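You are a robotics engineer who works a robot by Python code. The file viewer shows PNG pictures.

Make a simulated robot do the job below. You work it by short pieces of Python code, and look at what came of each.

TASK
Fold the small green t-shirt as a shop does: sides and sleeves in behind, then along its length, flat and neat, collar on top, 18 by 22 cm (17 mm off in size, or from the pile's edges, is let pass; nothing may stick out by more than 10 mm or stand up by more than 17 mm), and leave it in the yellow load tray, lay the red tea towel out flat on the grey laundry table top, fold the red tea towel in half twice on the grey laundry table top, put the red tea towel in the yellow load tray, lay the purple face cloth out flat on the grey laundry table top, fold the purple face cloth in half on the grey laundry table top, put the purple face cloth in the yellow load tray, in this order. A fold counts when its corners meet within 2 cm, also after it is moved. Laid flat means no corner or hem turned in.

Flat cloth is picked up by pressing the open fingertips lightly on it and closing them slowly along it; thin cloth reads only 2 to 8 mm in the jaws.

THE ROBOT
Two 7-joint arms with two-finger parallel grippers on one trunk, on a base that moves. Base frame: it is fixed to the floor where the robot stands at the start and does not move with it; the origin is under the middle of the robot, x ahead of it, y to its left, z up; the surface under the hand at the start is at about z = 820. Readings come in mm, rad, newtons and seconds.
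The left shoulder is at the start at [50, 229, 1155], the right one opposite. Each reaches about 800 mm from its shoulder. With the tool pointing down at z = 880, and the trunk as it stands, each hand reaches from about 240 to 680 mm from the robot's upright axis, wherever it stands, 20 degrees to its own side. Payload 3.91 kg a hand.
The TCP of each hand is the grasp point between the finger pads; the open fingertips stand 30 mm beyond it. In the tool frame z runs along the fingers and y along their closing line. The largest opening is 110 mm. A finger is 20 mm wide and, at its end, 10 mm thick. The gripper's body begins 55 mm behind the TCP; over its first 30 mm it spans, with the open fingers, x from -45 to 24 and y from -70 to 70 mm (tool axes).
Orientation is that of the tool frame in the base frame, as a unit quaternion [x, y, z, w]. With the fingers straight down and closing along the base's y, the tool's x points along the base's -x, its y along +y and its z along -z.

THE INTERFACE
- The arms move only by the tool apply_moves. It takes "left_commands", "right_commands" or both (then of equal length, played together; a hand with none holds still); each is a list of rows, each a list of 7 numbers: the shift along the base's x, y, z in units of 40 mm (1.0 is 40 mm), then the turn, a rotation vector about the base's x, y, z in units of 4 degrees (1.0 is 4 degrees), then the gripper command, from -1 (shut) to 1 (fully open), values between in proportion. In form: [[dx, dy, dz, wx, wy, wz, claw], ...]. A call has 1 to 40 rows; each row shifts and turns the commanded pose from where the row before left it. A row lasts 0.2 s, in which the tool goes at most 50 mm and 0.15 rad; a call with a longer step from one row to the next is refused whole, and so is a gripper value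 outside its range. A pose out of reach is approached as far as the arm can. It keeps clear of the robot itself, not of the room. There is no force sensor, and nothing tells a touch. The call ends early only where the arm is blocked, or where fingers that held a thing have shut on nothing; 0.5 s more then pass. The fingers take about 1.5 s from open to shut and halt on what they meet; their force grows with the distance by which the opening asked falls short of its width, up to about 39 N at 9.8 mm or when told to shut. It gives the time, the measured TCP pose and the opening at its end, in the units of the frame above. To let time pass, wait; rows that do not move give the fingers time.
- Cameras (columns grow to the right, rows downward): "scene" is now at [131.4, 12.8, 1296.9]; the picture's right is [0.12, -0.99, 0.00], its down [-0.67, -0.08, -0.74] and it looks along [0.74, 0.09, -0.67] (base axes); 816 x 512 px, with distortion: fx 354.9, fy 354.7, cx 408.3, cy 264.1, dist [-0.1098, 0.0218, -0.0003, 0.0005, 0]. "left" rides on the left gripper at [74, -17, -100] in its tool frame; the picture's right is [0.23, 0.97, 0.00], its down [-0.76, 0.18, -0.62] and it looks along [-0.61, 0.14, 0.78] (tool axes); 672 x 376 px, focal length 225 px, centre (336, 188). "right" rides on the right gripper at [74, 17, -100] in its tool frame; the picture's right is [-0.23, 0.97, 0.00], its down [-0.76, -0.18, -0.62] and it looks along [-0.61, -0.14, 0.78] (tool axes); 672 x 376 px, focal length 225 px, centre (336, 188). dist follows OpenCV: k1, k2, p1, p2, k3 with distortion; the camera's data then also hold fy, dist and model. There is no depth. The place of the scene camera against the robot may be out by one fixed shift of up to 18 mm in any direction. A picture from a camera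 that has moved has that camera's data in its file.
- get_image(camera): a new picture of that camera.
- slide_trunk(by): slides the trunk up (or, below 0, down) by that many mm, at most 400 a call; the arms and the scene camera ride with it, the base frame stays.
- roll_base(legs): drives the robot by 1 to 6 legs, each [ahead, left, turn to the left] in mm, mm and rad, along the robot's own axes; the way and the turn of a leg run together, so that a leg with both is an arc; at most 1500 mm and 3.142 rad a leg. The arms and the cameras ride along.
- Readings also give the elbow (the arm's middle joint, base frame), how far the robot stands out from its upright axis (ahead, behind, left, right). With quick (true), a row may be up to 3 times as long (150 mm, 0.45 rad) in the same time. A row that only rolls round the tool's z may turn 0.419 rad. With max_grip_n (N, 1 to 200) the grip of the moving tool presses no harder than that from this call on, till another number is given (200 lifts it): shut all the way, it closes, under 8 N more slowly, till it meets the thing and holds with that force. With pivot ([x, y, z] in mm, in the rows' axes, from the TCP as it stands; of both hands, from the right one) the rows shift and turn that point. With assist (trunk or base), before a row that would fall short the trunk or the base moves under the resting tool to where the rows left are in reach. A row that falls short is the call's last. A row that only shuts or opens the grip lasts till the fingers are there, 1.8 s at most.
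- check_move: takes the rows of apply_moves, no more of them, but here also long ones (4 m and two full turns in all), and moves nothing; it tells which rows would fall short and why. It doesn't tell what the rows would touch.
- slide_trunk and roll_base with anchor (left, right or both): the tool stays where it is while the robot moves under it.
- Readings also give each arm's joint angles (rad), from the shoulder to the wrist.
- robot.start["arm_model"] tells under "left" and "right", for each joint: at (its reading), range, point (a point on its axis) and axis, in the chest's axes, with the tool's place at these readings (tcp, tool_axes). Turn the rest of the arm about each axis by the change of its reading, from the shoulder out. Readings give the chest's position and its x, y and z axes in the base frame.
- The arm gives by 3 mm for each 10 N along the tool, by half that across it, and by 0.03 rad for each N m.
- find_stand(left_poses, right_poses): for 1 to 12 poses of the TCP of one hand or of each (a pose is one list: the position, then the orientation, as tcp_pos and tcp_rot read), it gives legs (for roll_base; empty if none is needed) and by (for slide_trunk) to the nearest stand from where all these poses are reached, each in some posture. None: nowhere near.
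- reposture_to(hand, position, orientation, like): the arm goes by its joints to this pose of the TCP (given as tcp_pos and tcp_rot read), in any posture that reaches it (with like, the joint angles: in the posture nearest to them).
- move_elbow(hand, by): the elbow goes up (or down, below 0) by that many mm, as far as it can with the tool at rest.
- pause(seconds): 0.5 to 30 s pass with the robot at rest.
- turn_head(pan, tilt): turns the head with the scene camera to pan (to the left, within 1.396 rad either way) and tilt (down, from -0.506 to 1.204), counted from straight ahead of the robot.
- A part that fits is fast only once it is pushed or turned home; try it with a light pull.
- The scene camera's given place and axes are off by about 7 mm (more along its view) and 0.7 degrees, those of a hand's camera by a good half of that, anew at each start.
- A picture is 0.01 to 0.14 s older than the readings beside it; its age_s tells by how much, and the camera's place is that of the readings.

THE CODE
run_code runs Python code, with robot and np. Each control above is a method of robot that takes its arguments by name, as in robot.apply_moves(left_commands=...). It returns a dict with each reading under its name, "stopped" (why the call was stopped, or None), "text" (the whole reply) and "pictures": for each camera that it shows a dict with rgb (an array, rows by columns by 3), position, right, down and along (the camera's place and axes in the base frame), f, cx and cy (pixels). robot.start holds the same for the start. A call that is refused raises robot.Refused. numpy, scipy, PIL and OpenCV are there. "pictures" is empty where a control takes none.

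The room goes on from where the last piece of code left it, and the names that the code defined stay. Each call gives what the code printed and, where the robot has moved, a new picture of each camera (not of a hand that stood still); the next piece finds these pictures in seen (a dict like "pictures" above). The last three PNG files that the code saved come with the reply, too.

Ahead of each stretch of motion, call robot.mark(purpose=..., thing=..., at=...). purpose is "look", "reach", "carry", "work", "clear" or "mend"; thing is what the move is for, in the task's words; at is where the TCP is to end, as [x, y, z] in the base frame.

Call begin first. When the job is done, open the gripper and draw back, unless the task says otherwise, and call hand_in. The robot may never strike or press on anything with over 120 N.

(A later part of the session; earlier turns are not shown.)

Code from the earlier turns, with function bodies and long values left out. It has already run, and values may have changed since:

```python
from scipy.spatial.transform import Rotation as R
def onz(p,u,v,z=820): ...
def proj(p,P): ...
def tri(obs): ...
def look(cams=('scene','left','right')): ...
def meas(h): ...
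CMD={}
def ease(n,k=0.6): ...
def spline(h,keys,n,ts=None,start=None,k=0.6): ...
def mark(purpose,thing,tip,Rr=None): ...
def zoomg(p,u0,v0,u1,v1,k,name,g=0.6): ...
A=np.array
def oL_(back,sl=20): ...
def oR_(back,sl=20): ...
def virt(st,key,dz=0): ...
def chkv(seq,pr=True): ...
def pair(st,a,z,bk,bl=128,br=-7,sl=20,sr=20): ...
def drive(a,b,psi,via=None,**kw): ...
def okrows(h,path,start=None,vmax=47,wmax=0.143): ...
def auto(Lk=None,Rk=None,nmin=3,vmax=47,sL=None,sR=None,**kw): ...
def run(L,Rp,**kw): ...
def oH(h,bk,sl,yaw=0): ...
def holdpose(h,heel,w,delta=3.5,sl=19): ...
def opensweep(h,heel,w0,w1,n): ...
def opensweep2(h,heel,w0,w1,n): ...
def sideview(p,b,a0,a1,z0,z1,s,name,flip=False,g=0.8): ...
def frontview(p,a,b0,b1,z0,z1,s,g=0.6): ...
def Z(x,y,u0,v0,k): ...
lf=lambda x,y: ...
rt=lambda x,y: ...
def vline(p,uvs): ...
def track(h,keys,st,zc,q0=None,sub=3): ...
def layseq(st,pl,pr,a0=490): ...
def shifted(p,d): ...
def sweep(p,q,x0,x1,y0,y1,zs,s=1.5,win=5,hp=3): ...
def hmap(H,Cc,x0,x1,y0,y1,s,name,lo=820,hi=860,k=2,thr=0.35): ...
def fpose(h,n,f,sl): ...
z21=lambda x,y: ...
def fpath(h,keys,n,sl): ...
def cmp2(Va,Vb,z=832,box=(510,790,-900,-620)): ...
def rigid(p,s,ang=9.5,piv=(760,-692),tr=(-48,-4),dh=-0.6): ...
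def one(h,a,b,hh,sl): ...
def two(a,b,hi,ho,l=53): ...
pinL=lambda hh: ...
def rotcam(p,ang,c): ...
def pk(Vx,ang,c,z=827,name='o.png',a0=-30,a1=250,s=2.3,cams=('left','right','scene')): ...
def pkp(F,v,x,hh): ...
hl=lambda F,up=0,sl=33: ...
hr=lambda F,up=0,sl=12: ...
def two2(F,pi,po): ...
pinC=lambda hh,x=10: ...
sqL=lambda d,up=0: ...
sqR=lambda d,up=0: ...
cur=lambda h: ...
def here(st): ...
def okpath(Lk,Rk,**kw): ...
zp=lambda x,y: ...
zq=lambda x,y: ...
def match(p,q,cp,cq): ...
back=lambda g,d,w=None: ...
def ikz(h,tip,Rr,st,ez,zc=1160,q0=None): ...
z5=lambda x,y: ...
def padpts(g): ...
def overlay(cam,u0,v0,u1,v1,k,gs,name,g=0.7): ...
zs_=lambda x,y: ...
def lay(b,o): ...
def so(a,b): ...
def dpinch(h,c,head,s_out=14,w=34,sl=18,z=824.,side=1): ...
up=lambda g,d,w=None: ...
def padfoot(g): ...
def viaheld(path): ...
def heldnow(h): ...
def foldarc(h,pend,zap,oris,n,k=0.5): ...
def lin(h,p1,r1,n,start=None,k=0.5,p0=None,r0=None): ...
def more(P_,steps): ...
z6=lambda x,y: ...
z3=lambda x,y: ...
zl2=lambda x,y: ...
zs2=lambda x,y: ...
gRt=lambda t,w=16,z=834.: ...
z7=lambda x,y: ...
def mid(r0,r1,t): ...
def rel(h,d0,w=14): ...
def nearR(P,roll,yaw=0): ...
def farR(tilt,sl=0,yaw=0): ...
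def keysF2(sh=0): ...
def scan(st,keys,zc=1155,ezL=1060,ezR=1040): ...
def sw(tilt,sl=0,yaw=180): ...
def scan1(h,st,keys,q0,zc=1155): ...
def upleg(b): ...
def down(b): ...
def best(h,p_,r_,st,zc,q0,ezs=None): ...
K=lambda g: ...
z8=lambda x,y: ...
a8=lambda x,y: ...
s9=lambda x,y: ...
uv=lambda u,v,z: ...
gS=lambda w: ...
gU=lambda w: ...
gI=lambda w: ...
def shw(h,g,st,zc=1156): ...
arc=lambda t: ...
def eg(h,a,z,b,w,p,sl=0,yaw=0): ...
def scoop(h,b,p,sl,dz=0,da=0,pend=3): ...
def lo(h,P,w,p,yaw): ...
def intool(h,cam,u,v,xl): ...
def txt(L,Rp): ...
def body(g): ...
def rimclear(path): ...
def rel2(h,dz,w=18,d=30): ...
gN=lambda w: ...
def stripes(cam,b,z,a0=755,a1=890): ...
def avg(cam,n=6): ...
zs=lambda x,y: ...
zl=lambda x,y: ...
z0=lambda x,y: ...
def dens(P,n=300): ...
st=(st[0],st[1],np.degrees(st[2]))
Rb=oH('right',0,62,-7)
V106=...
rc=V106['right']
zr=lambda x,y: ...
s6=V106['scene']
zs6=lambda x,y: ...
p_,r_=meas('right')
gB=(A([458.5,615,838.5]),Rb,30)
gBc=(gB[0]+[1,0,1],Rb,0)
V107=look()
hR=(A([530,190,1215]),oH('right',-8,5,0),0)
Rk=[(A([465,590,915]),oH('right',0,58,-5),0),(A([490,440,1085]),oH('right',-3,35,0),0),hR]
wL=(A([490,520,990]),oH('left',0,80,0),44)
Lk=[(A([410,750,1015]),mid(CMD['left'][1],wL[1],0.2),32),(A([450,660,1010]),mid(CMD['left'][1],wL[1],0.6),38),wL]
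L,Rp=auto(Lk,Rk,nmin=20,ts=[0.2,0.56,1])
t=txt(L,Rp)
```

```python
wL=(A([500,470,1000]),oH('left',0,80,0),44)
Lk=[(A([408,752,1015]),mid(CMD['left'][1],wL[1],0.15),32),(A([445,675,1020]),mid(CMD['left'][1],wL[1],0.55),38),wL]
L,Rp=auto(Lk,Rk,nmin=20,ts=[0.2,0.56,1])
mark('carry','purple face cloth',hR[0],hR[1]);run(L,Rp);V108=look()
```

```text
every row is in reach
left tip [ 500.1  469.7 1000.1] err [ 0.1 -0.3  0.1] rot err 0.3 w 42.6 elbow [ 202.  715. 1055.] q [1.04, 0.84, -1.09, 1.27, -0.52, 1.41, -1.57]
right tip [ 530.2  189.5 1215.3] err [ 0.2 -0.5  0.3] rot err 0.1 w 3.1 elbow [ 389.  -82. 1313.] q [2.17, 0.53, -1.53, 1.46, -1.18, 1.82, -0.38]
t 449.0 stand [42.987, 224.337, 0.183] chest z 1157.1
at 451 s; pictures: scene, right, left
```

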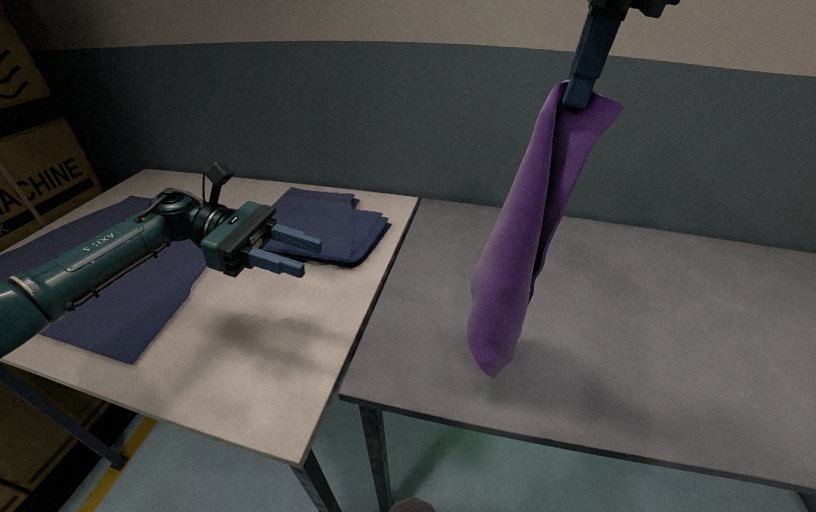

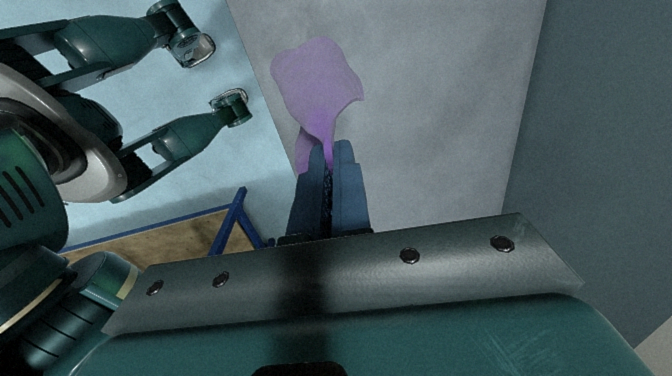

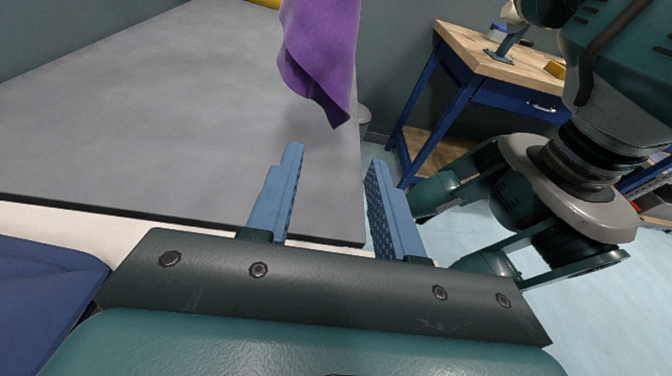

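```python
sc=avg('scene');lc=avg('left');rc=avg('right');V108={'scene':sc,'left':lc,'right':rc}
zoomg(sc,450,70,640,390,4,'a.png',g=0.5)
zoomg(lc,260,0,380,140,8,'b.png',g=0.6)
zoomg(rc,255,25,380,185,7,'c.png',g=0.8)
```

```text
at 455 s; pictures: a.png, b.png, c.png
```

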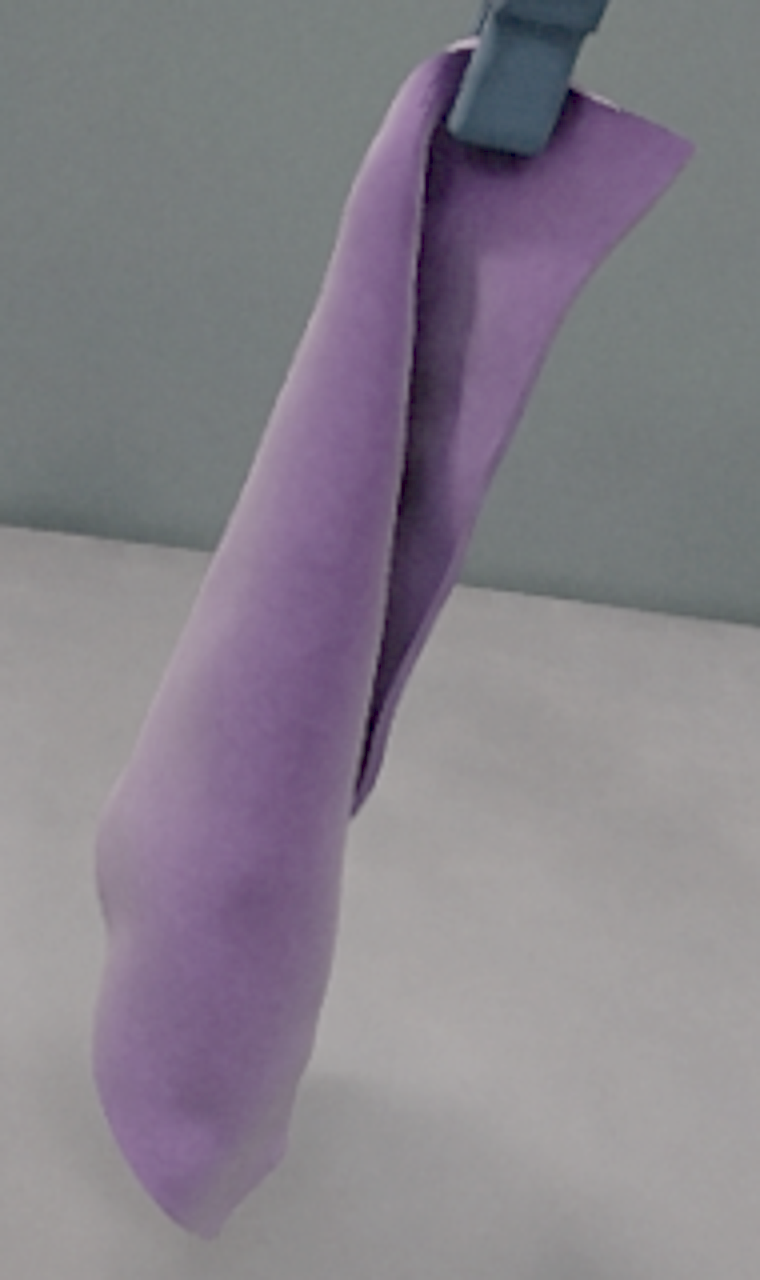

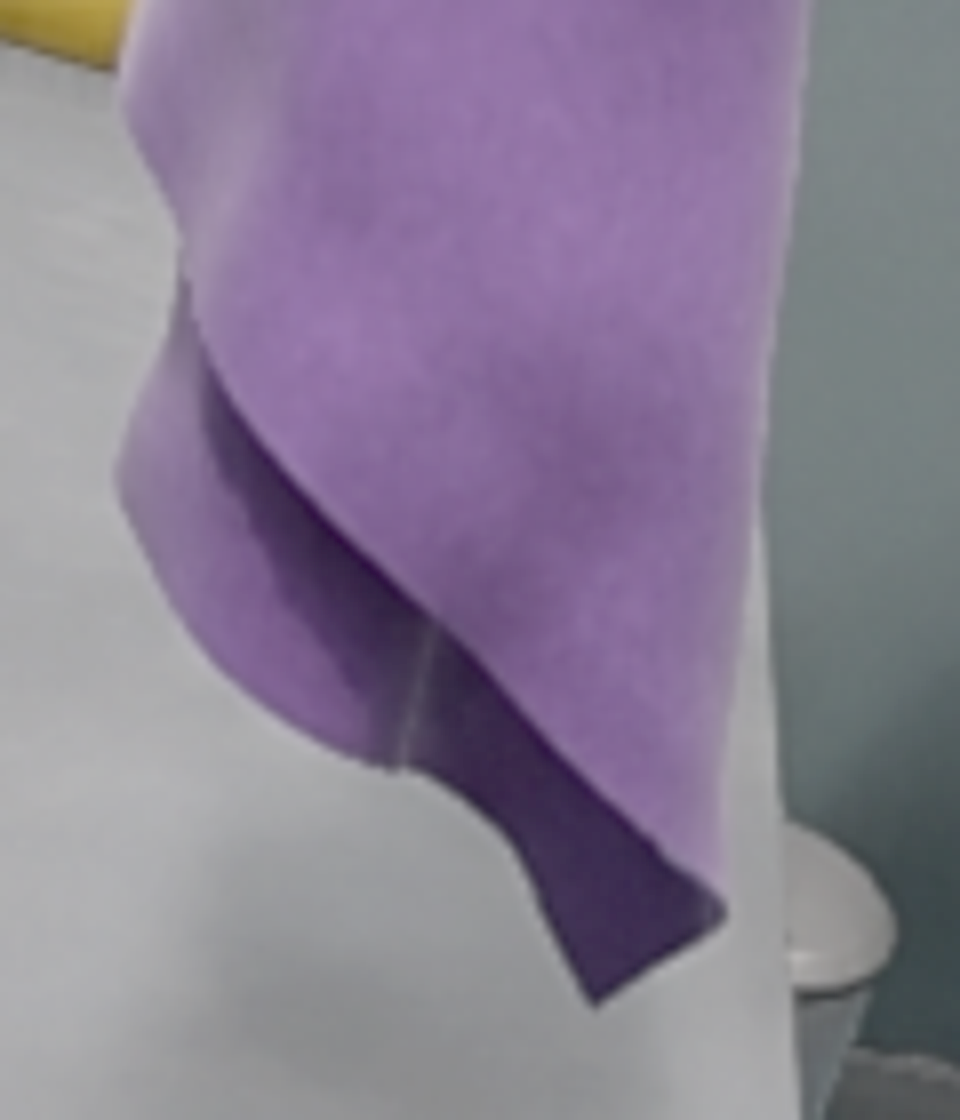

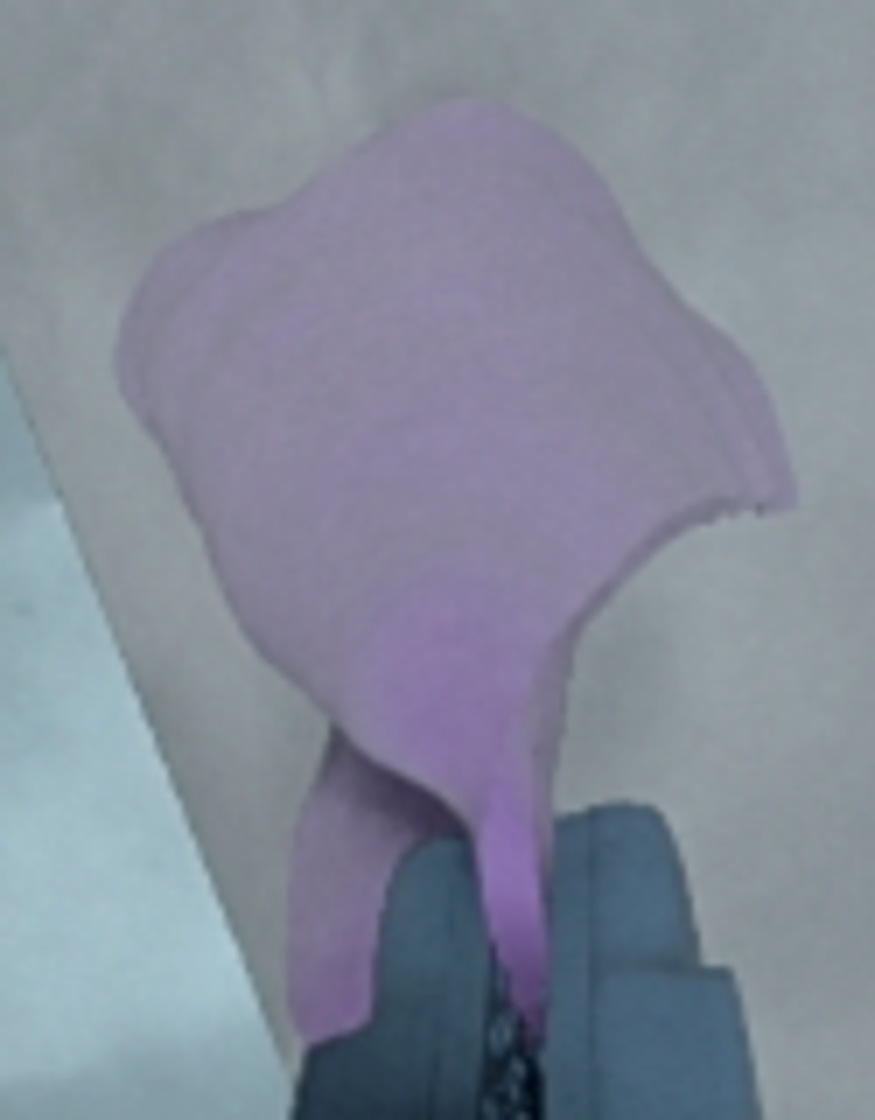

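```python
zs=lambda x,y:(sc,*Z(x,y,450,70,4));zl=lambda x,y:(lc,*Z(x,y,260,0,8));zr=lambda x,y:(rc,*Z(x,y,255,25,7))
def epi(src,dst,u0,v0,k,zs_=(830,860,890,920,950,980,1010,1040)):
    return [(z,tuple(np.round((proj(dst,onz(src[0],src[1],src[2],z))[0]-[u0,v0]+.5)*k).astype(int).tolist()),tuple(np.round(onz(src[0],src[1],src[2],z)[:2]).astype(int).tolist())) for z in zs_]
for nm,p in[('low corner',(597,1005)),('bend',(725,910)),('inner',(400,770)),('lobe',(120,480)),('upper',(120,100))]:
    print(nm);print('  sc',epi(zl(*p),sc,450,70,4,(850,870,890,910,930,950,970,1000)));print('  rc',[e[:2] for e in epi(zl(*p),rc,255,25,7,(850,870,890,910,930,950,970,1000))])
print(lc['position'],rc['position'])
```

```text
low corner
  sc [(850, (201, 1231), (480, 195)), (870, (125, 1176), (483, 226)), (890, (46, 1119), (486, 256)), (910, (-36, 1059), (489, 287)), (930, (-119, 998), (492, 318)), (950, (-205, 935), (495, 349)), (970, (-292, 871), (498, 380)), (1000, (-426, 771), (503, 426))]
  rc [(850, (232, 424)), (870, (198, 308)), (890, (159, 171)), (910, (112, 7)), (930, (54, -192)), (950, (-17, -438)), (970, (-107, -753)), (1000, (-301, -1426))]
bend
  sc [(850, (363, 1344), (447, 137)), (870, (272, 1279), (453, 173)), (890, (178, 1211), (459, 208)), (910, (81, 1141), (464, 244)), (930, (-18, 1070), (470, 279)), (950, (-119, 996), (476, 315)), (970, (-221, 921), (481, 350)), (1000, (-376, 807), (490, 404))]
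  rc [(850, (193, 653)), (870, (162, 543)), (890, (126, 413)), (910, (82, 258)), (930, (28, 70)), (950, (-38, -164)), (970, (-122, -463)), (1000, (-304, -1106))]
inner
  sc [(850, (446, 1146), (540, 104)), (870, (359, 1099), (538, 142)), (890, (268, 1051), (536, 180)), (910, (173, 1000), (534, 219)), (930, (74, 947), (533, 257)), (950, (-29, 891), (531, 295)), (970, (-135, 834), (529, 333)), (1000, (-301, 745), (526, 391))]
  rc [(850, (513, 679)), (870, (481, 573)), (890, (443, 447)), (910, (398, 297)), (930, (344, 114)), (950, (276, -114)), (970, (189, -404)), (1000, (3, -1030))]
lobe
  sc [(850, (752, 1004), (645, -35)), (870, (659, 971), (635, 15)), (890, (559, 935), (625, 64)), (910, (453, 897), (615, 113)), (930, (339, 857), (604, 163)), (950, (218, 815), (594, 212)), (970, (90, 769), (584, 262)), (1000, (-115, 698), (568, 336))]
  rc [(850, (890, 976)), (870, (861, 881)), (890, (826, 770)), (910, (784, 636)), (930, (733, 474)), (950, (670, 271)), (970, (589, 11)), (1000, (412, -553))]
upper
  sc [(850, (1575, 1008), (733, -438)), (870, (1441, 976), (716, -356)), (890, (1305, 943), (698, -274)), (910, (1162, 907), (681, -192)), (930, (1008, 869), (664, -110)), (950, (840, 828), (646, -28)), (970, (655, 783), (629, 53)), (1000, (346, 709), (603, 176))]
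  rc [(850, (1155, 1633)), (870, (1132, 1562)), (890, (1106, 1478)), (910, (1074, 1378)), (930, (1035, 1255)), (950, (987, 1100)), (970, (924, 901)), (1000, (786, 465))]
[ 517.6  578.1 1098.2] [ 529.6  249.4 1345.6]
at 455 s; pictures: none, as the robot has not moved
```

```python
hR2=(A([530,200,1215]),R.from_euler('z',-105,degrees=True)*oH('right',0,0,0),0)
hR2=(hR2[0],R.from_euler('y',-6,degrees=True)*hR2[1],0)
_,Rp=auto(None,[hR2],nmin=16)
mark('carry','purple face cloth',hR2[0],hR2[1]);run(None,Rp);robot.pause(seconds=1.0)
V109=look();sc,lc,rc=V109['scene'],V109['left'],V109['right']
zoomg(sc,430,70,640,390,4,'a.png',g=0.5)
zoomg(lc,250,0,390,140,8,'b.png',g=0.6)
zoomg(rc,230,25,430,185,5,'c.png',g=0.8)
```

```text
every row is in reach
left tip [500.  470.5 999.7] err [-0.   0.5 -0.3] rot err 0.3 w 42.6 elbow [ 202.  715. 1055.] q [1.04, 0.85, -1.09, 1.27, -0.52, 1.42, -1.57]
right tip [ 530.3  200.7 1215.2] err [0.3 0.7 0.2] rot err 0.1 w 3.1 elbow [ 371.  -55. 1352.] q [2.32, 0.42, -1.79, 1.37, -1.02, 1.76, 1.38]
t 458.8 stand [42.987, 224.337, 0.183] chest z 1156.8
at 460 s; pictures: scene, right, a.png, b.png, c.png
```

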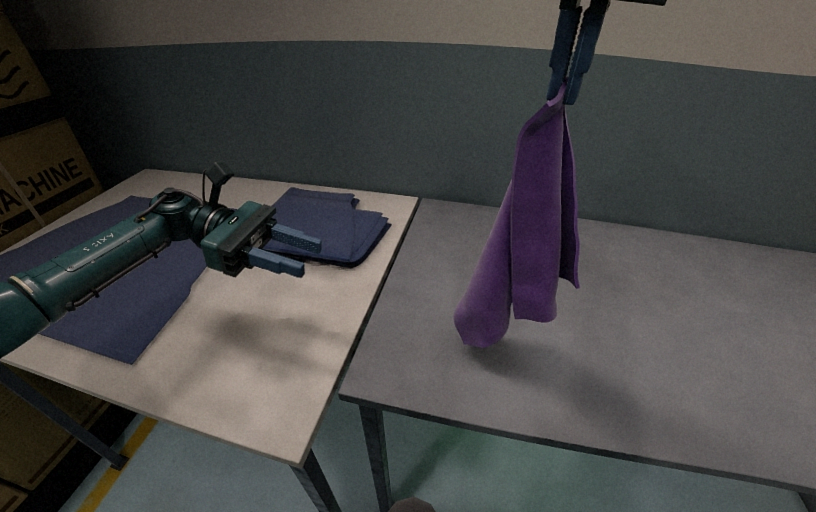

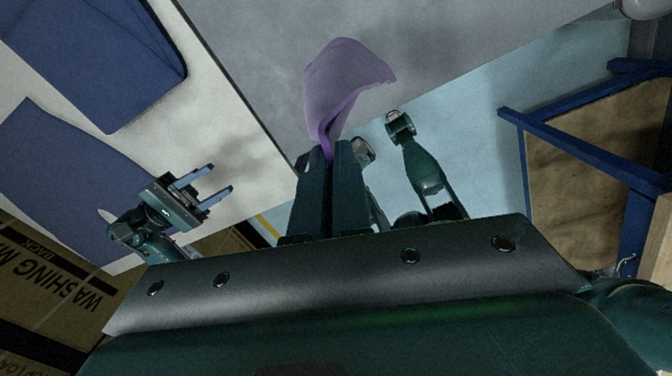

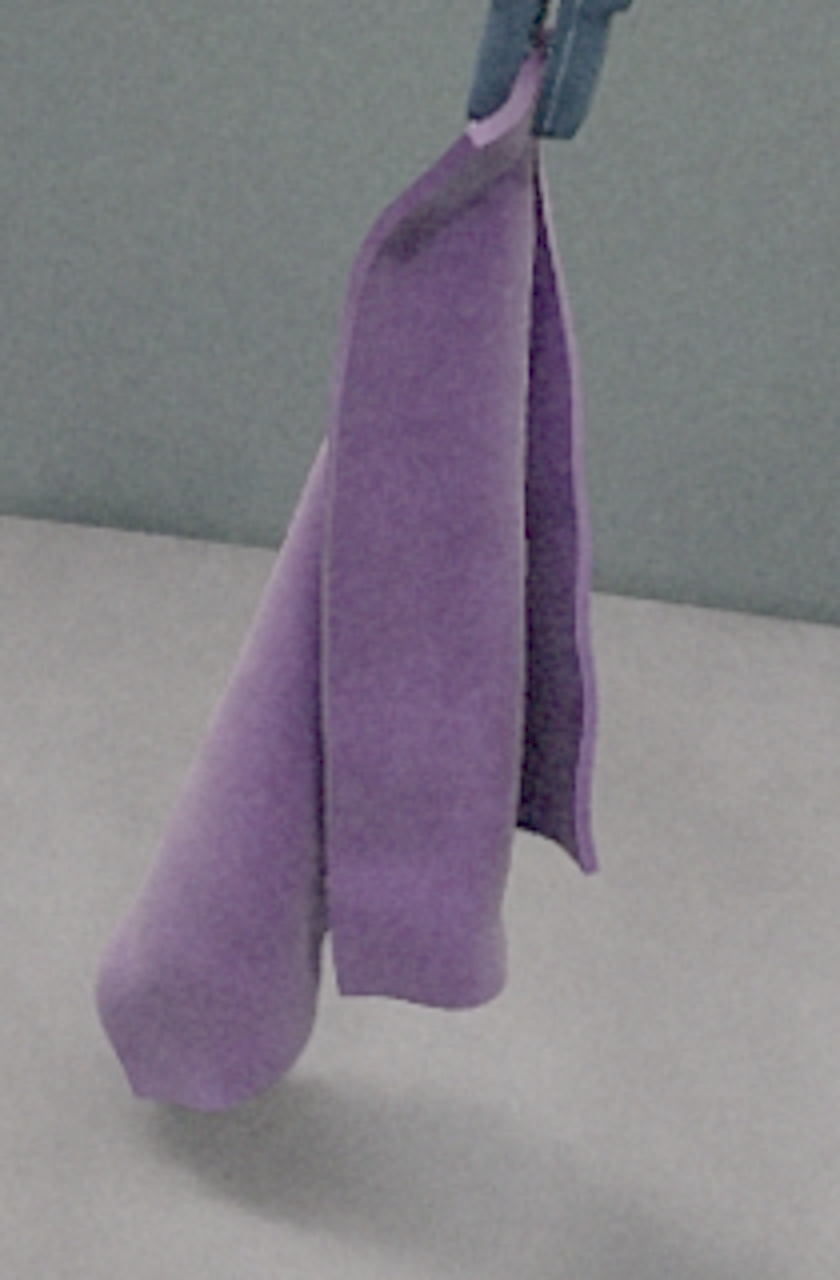

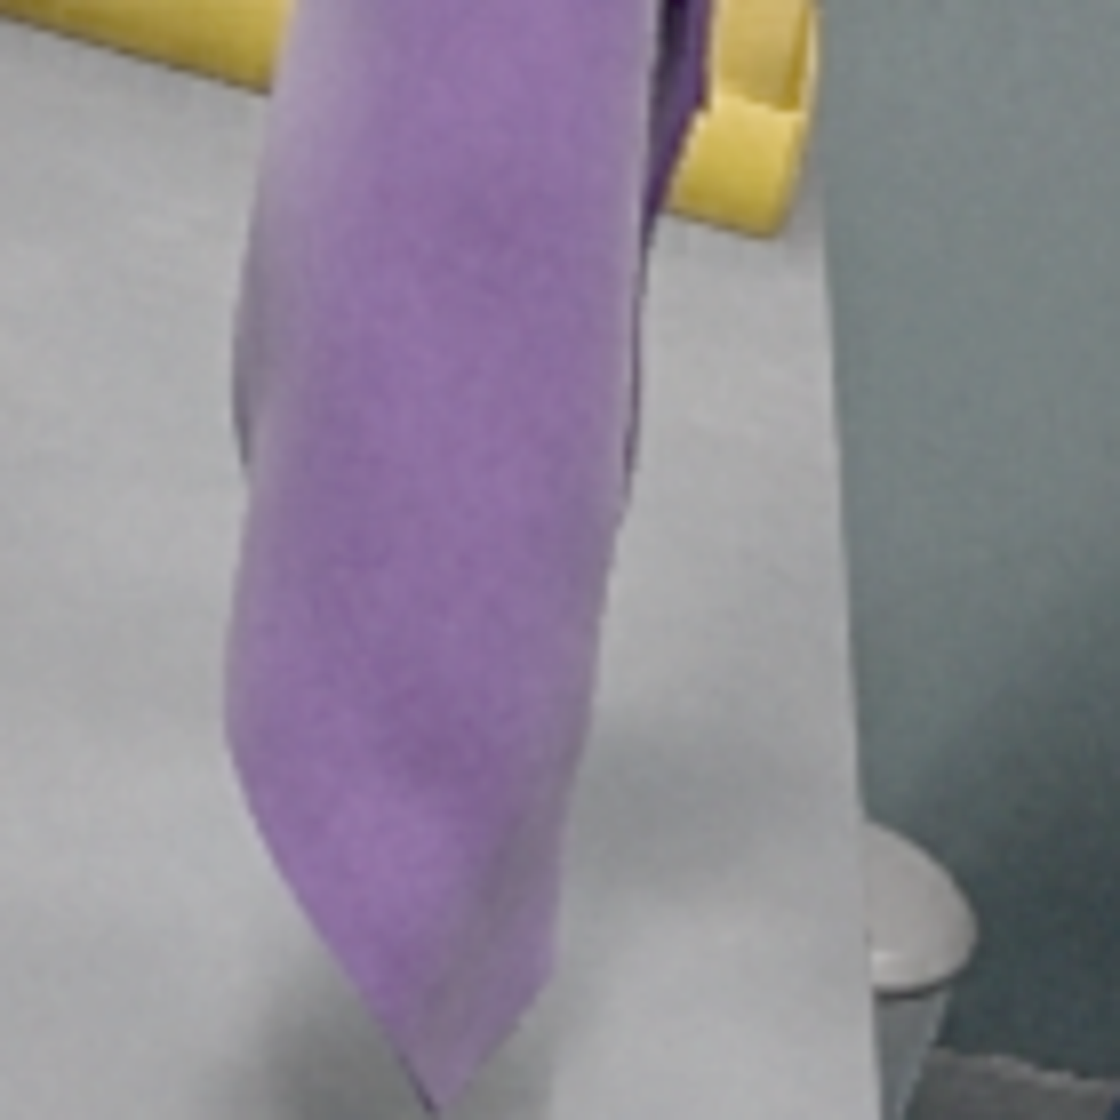

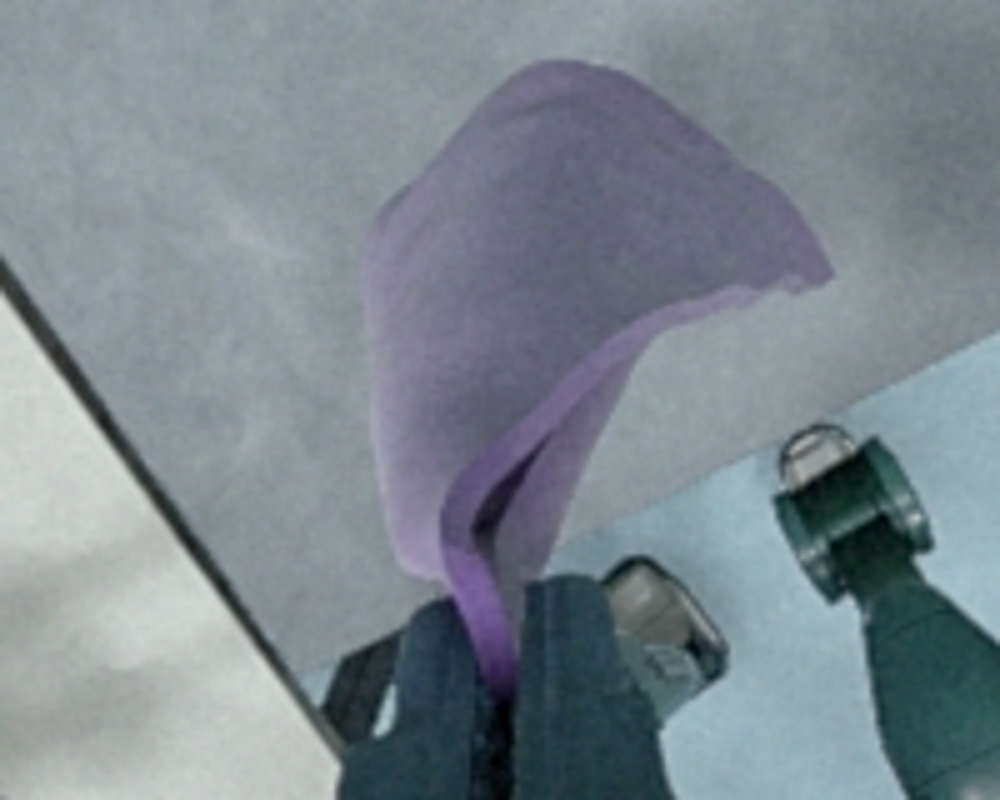

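```python
zs=lambda x,y:(sc,*Z(x,y,430,70,4));zr=lambda x,y:(rc,*Z(x,y,230,25,5))
C3,e=tri([zs(594,872),zr(830,275)]);print(C3,e)
for xy in[(790,200),(750,165),(680,105),(560,62)]: print(xy,onz(rc,*Z(*xy,230,25,5),C3[2]))
print(tri([zs(522,828),zr(770,183)]))
for z in(1000,1050,1100): print(z,[np.round(onz(rc,*Z(*xy,230,25,5),z)) for xy in[(780,285),(720,300),(650,330)]])
```

```text
[ 512.9  129.7 1013. ] [array([1.5, 0.3]), array([-1.3,  0.3])]
(790, 200) [ 533.9  131.2 1013. ]
(750, 165) [ 545.9  137.3 1013. ]
(680, 105) [ 565.9  147.8 1013. ]
(560, 62) [ 587.7  170.1 1013. ]
(array([ 540.1,  140.7, 1003.1]), [array([6. , 1.1]), array([-5.6,  1.7])])
1000 [array([ 514.,  140., 1000.]), array([ 518.,  156., 1000.]), array([ 520.,  176., 1000.])]
1050 [array([ 523.,  143., 1050.]), array([ 527.,  157., 1050.]), array([ 528.,  175., 1050.])]
1100 [array([ 533.,  147., 1100.]), array([ 536.,  158., 1100.]), array([ 537.,  173., 1100.])]
at 460 s; pictures: none, as the robot has not moved
```

```python
p0,r0,_=CMD['right'];n=20
Rp=[(p0,r0*R.from_euler('z',-240*s,degrees=True),0) for s in np.clip(ease(n,0.8),0,1)]
Rg=oH('left',0,94,-16);gC=(A([471,231,1027]),Rg,44)
L=spline('left',[back(gC,115)],n)
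print(np.round(Rg.apply([0,0,1]),2),np.degrees(np.abs(np.diff([0]+list(240*ease(n,0.8)))).max()*np.pi/180))
t=txt(L+[back(gC,80),back(gC,40),gC],Rp+[Rp[-1]]*3);print(t)
if 'every' in t:
    mark('reach','purple face cloth',gC[0],Rg);run(L,Rp);robot.pause(seconds=1.0)
    V110=look();sc,lc,rc=V110['scene'],V110['left'],V110['right']
    zoomg(sc,400,70,640,390,4,'a.png',g=0.5);overlay(lc,230,0,450,220,5,[gC],'b.png');zoomg(rc,230,25,430,185,5,'c.png',g=0.8)
```

```text
[-0.3 -1.   0.1] 16.75200000000001
every row is in reach
every row is in reach
left tip [ 502.6  341.9 1018.8] err [ 0.   0.6 -0.2] rot err 0.3 w 42.6 elbow [ 275.  634. 1025.] q [1.05, 0.48, -1.11, 1.1, -0.43, 1.52, -1.61]
right tip [ 530.6  200.9 1214.7] err [ 0.6  0.9 -0.3] rot err 0.4 w 3.1 elbow [ 392.  -54. 1323.] q [2.18, 0.44, -1.58, 1.37, -1.17, 1.87, -2.74]
t 464.8 stand [42.987, 224.337, 0.183] chest z 1157.5
at 467 s; pictures: scene, right, left, a.png, b.png, c.png
```

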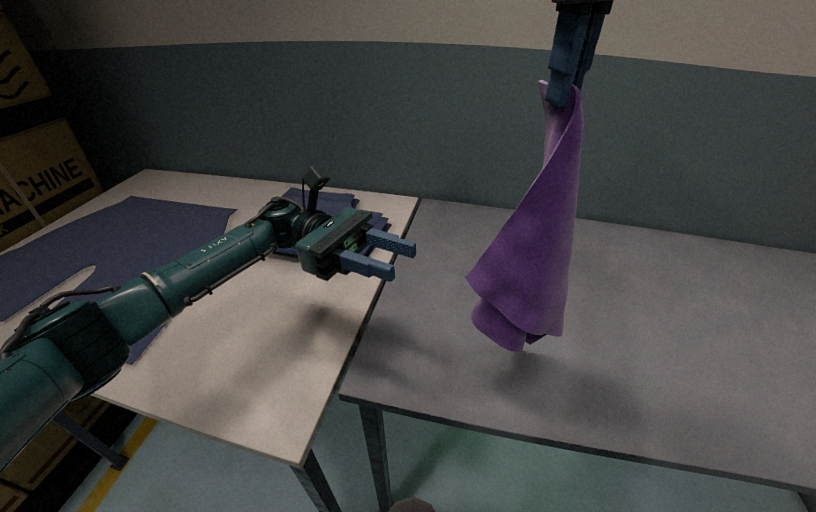

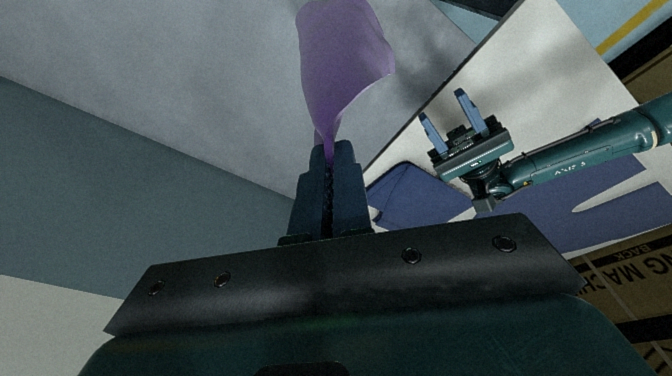

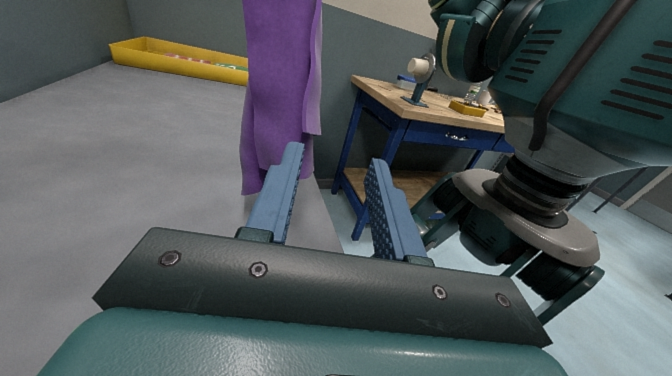

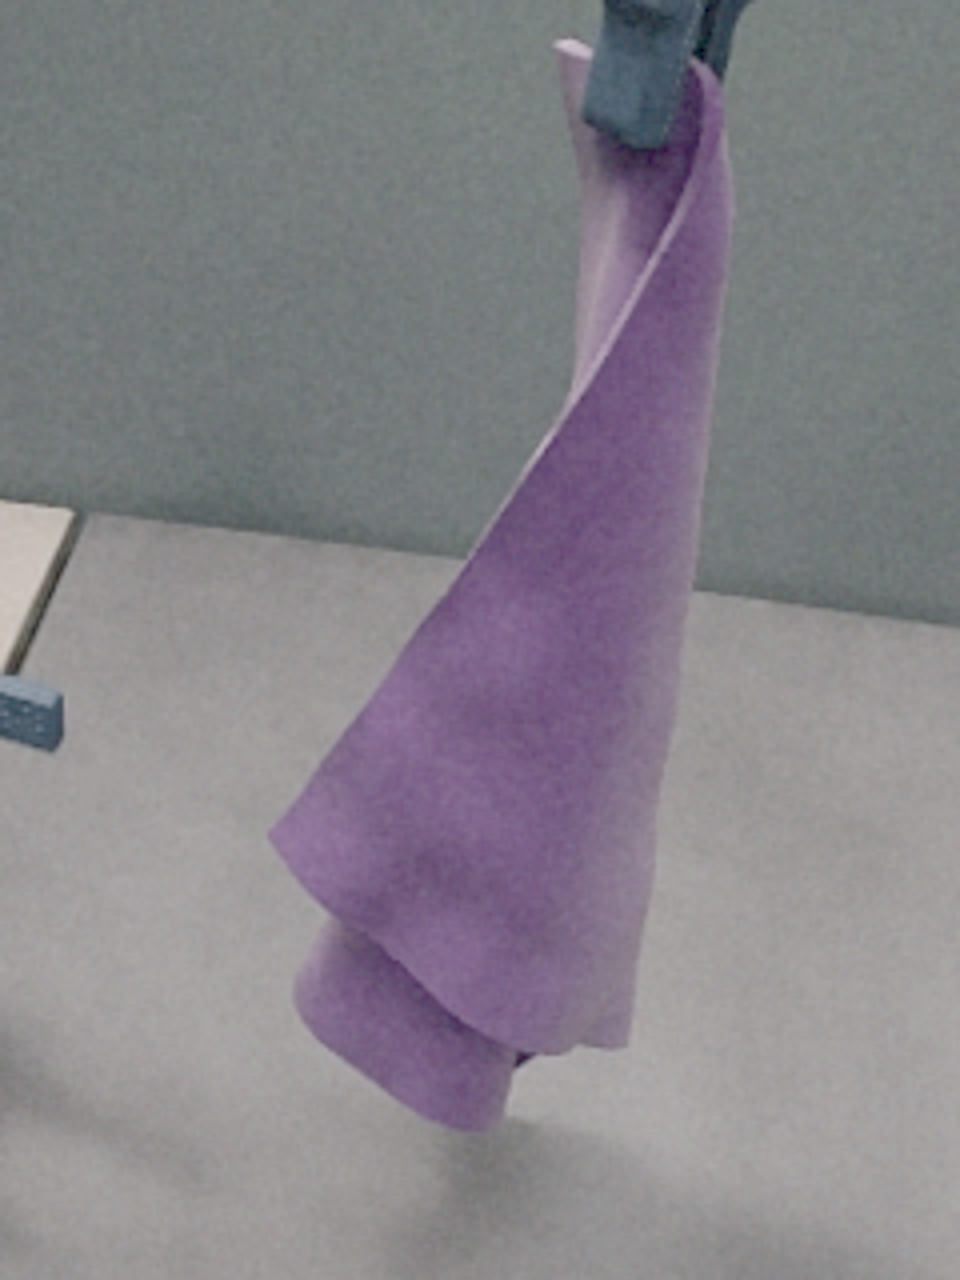

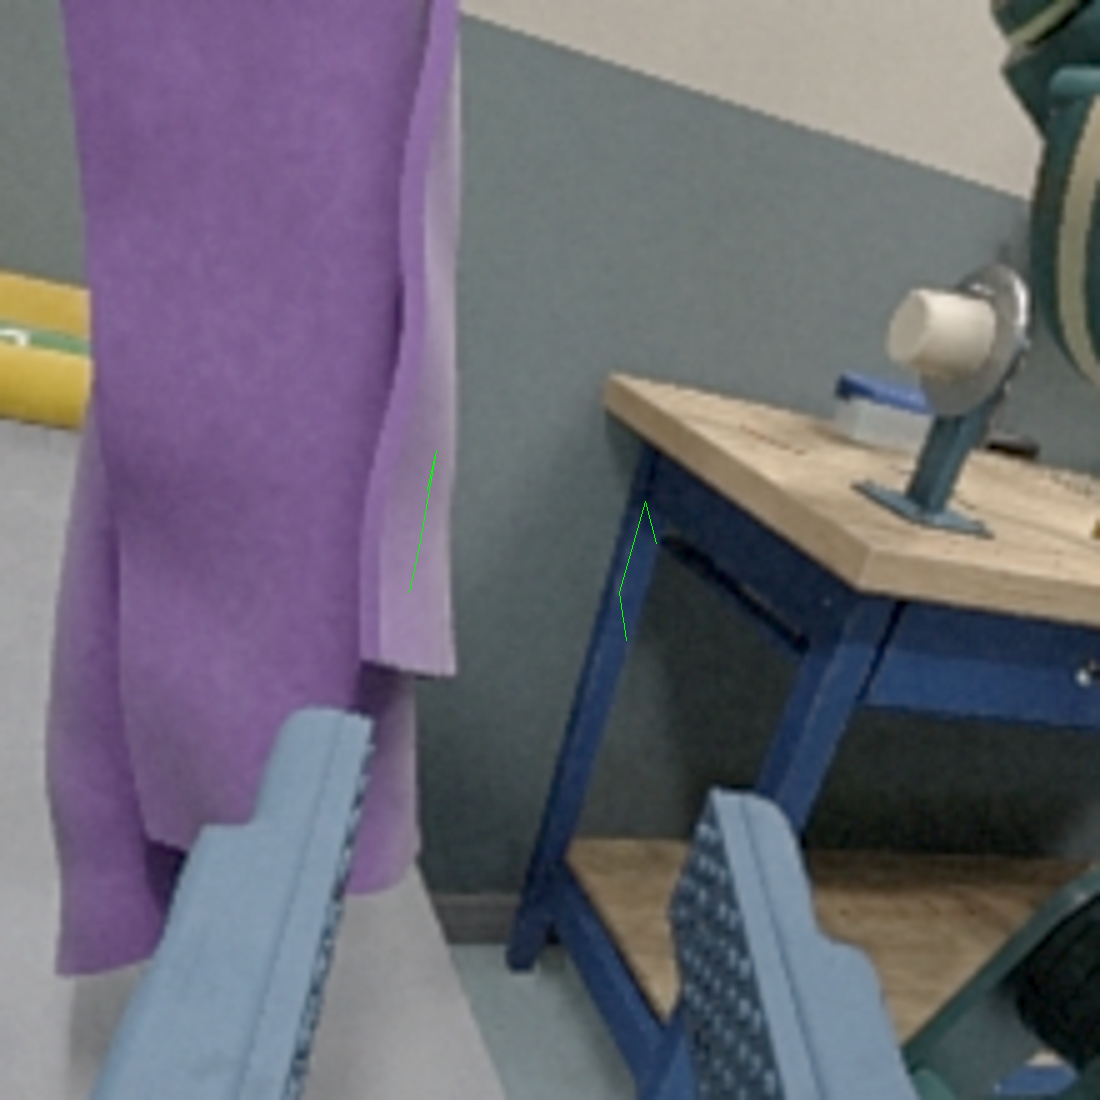

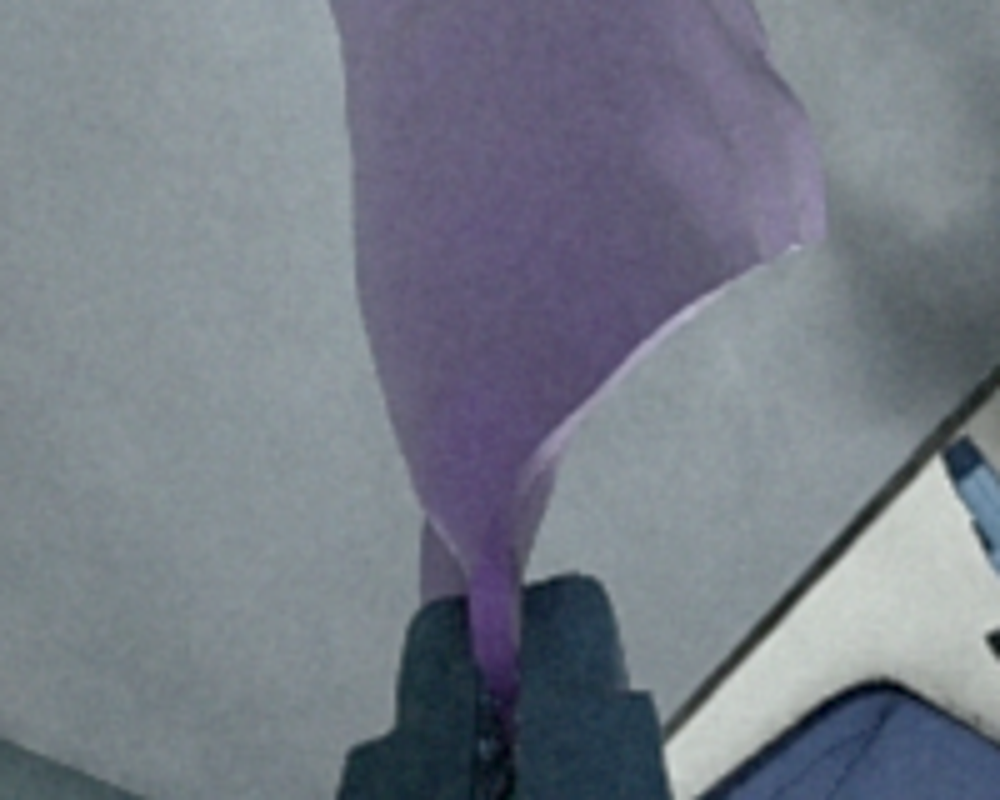

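```python
V111=look();sc,lc,rc=V111['scene'],V111['left'],V111['right']
zoomg(sc,440,220,580,360,7,'a.png',g=0.5);zoomg(lc,230,0,450,220,5,'b.png')
zs=lambda x,y:(V110['scene'],*Z(x,y,400,70,4));zl=lambda x,y:(V110['left'],*Z(x,y,230,0,5));zr=lambda x,y:(V110['right'],*Z(x,y,230,25,5))
print('corner',tri([zs(270,835),zl(370,660)]),tri([zs(270,835),zl(370,660),zr(805,245)]))
def mcurve(src,dstf,curve):
    D=dens(A(curve,float),200);es=[(np.abs(tri([src,dstf(*d)])[1]).sum(),tri([src,dstf(*d)])[0]) for d in D];e,X=min(es,key=lambda t:t[0]);return np.round(X,1),round(e,1)
top=[(270,835),(340,745),(420,630),(470,555),(560,420)];bot=[(270,835),(310,895),(370,935),(440,1005),(500,1040),(560,1055)]
for p in[(372,560),(385,440),(408,330),(412,200),(440,20)]: print('top',mcurve(zl(*p),zs,top))
for p in[(410,668),(452,676)]: print('bot',mcurve(zl(*p),zs,bot))
```

```text
corner (array([ 507.3,  262.8, 1005.7]), [array([ 0.5, -0.7]), array([0.6, 0.9])]) (array([ 508.3,  262.1, 1005.2]), [array([ 1.1, -0.8]), array([-0.6,  1. ]), array([ 1.2, -0.4])])
top (array([ 508.6,  255.3, 1022.6]), np.float64(0.5))
top (array([ 507.7,  247.6, 1041.8]), np.float64(0.5))
top (array([ 505.4,  241.6, 1059.4]), np.float64(0.4))
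top (array([ 506.4,  234.5, 1078. ]), np.float64(0.0))
top (array([ 504.2,  226.2, 1103. ]), np.float64(0.0))
bot (array([ 498.5,  256.9, 1003.4]), np.float64(0.0))
bot (array([475.6, 212.6, 984. ]), np.float64(0.0))
at 467 s; pictures: a.png, b.png
```

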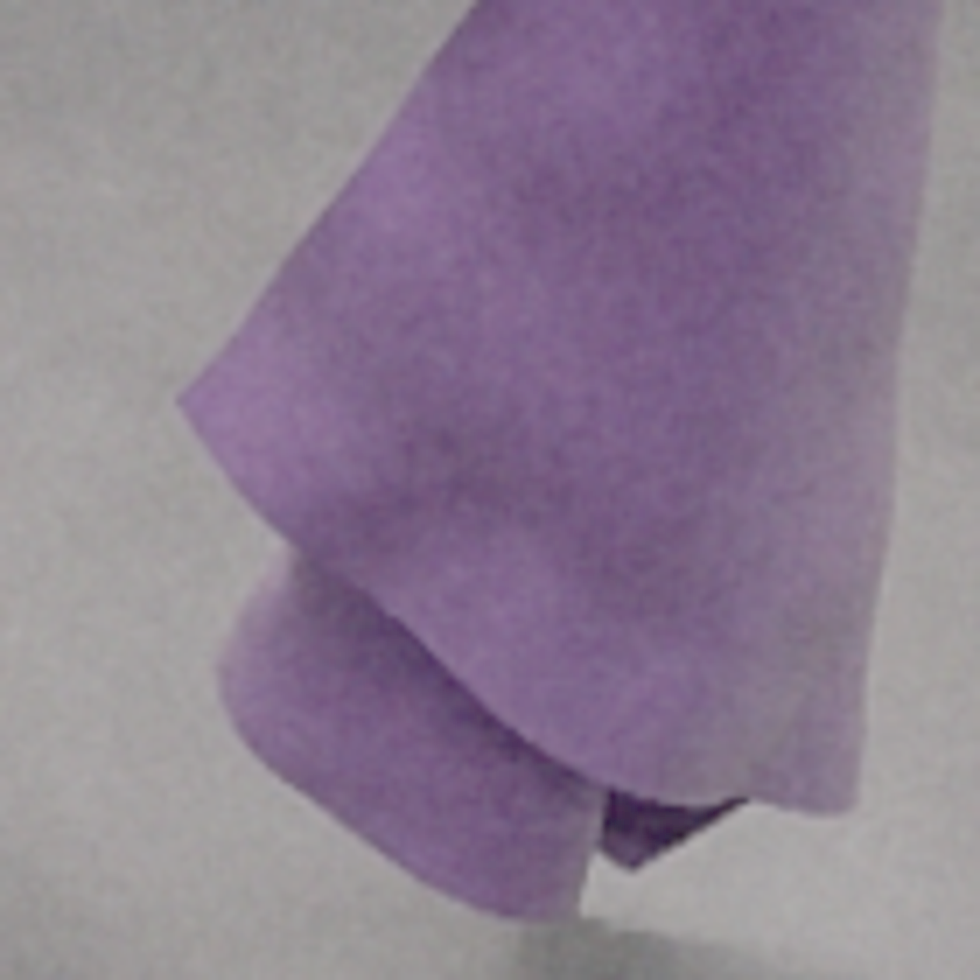

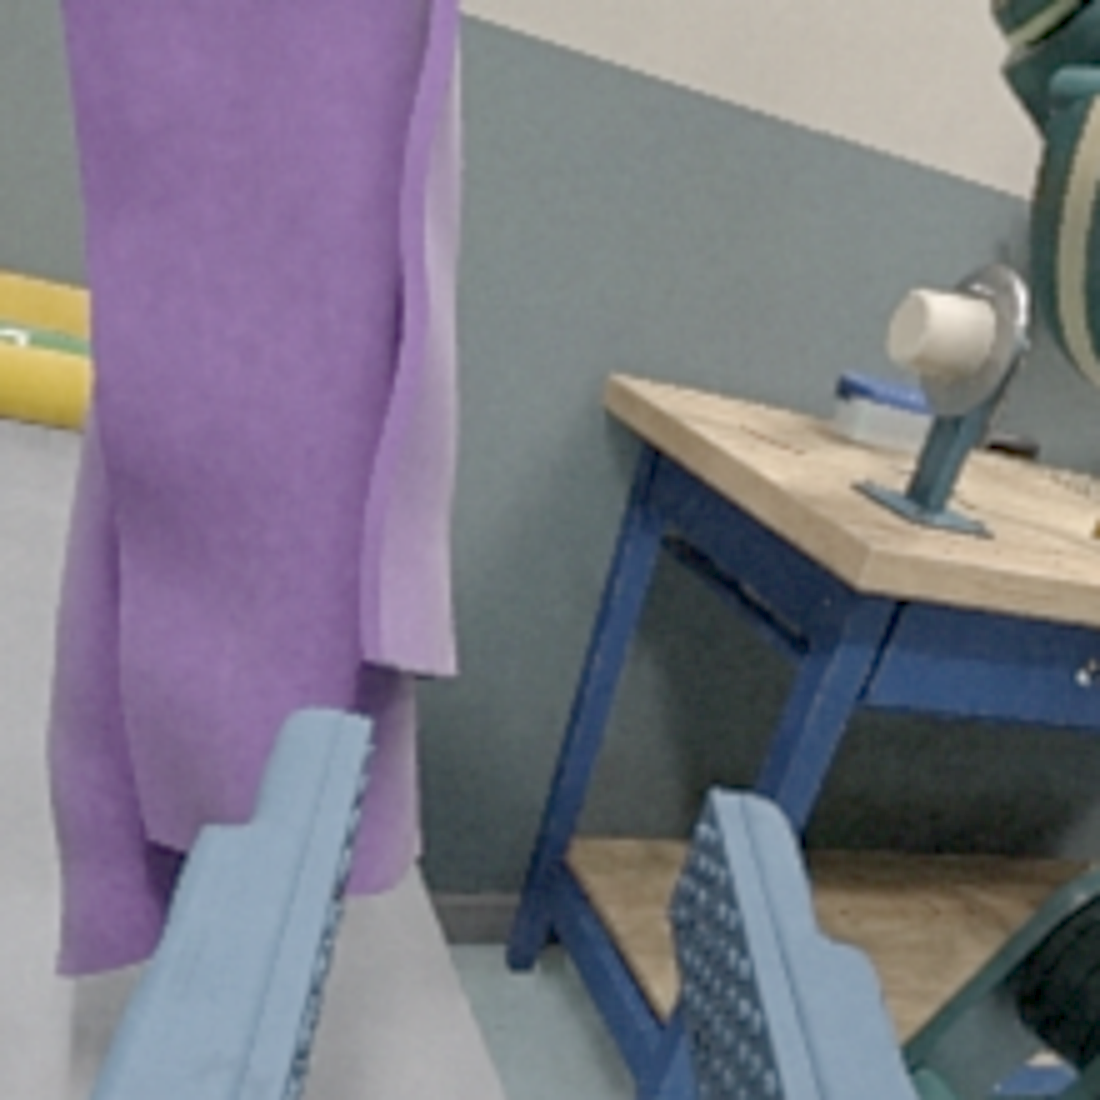

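```python
Rg=oH('left',0,90,-24);gC=(A([495.5,236,1010]),Rg,30)
L,_=auto([back(gC,58,32),gC],None,nmin=8)
mark('reach','purple face cloth',gC[0],Rg);run(L+[(gC[0],Rg,0)],None)
V112=look();zoomg(V112['left'],230,40,450,240,5,'b.png');zoomg(V112['scene'],400,180,600,360,5,'a.png',g=0.5)
```

```text
every row is in reach
left tip [ 496.4  235.4 1010.4] err [ 0.9 -0.6  0.4] rot err 0.3 w 2.7 elbow [ 315.  568. 1030.] q [1.12, 0.24, -1.21, 1.01, -0.49, 1.48, -1.61]
right tip [ 530.6  200.9 1214.7] err [ 0.6  0.9 -0.3] rot err 0.4 w 3.1 elbow [ 392.  -54. 1323.] q [2.18, 0.44, -1.58, 1.37, -1.16, 1.88, -2.74]
t 470.4 stand [42.987, 224.337, 0.183] chest z 1157.1
at 472 s; pictures: scene, left, b.png, a.png
```

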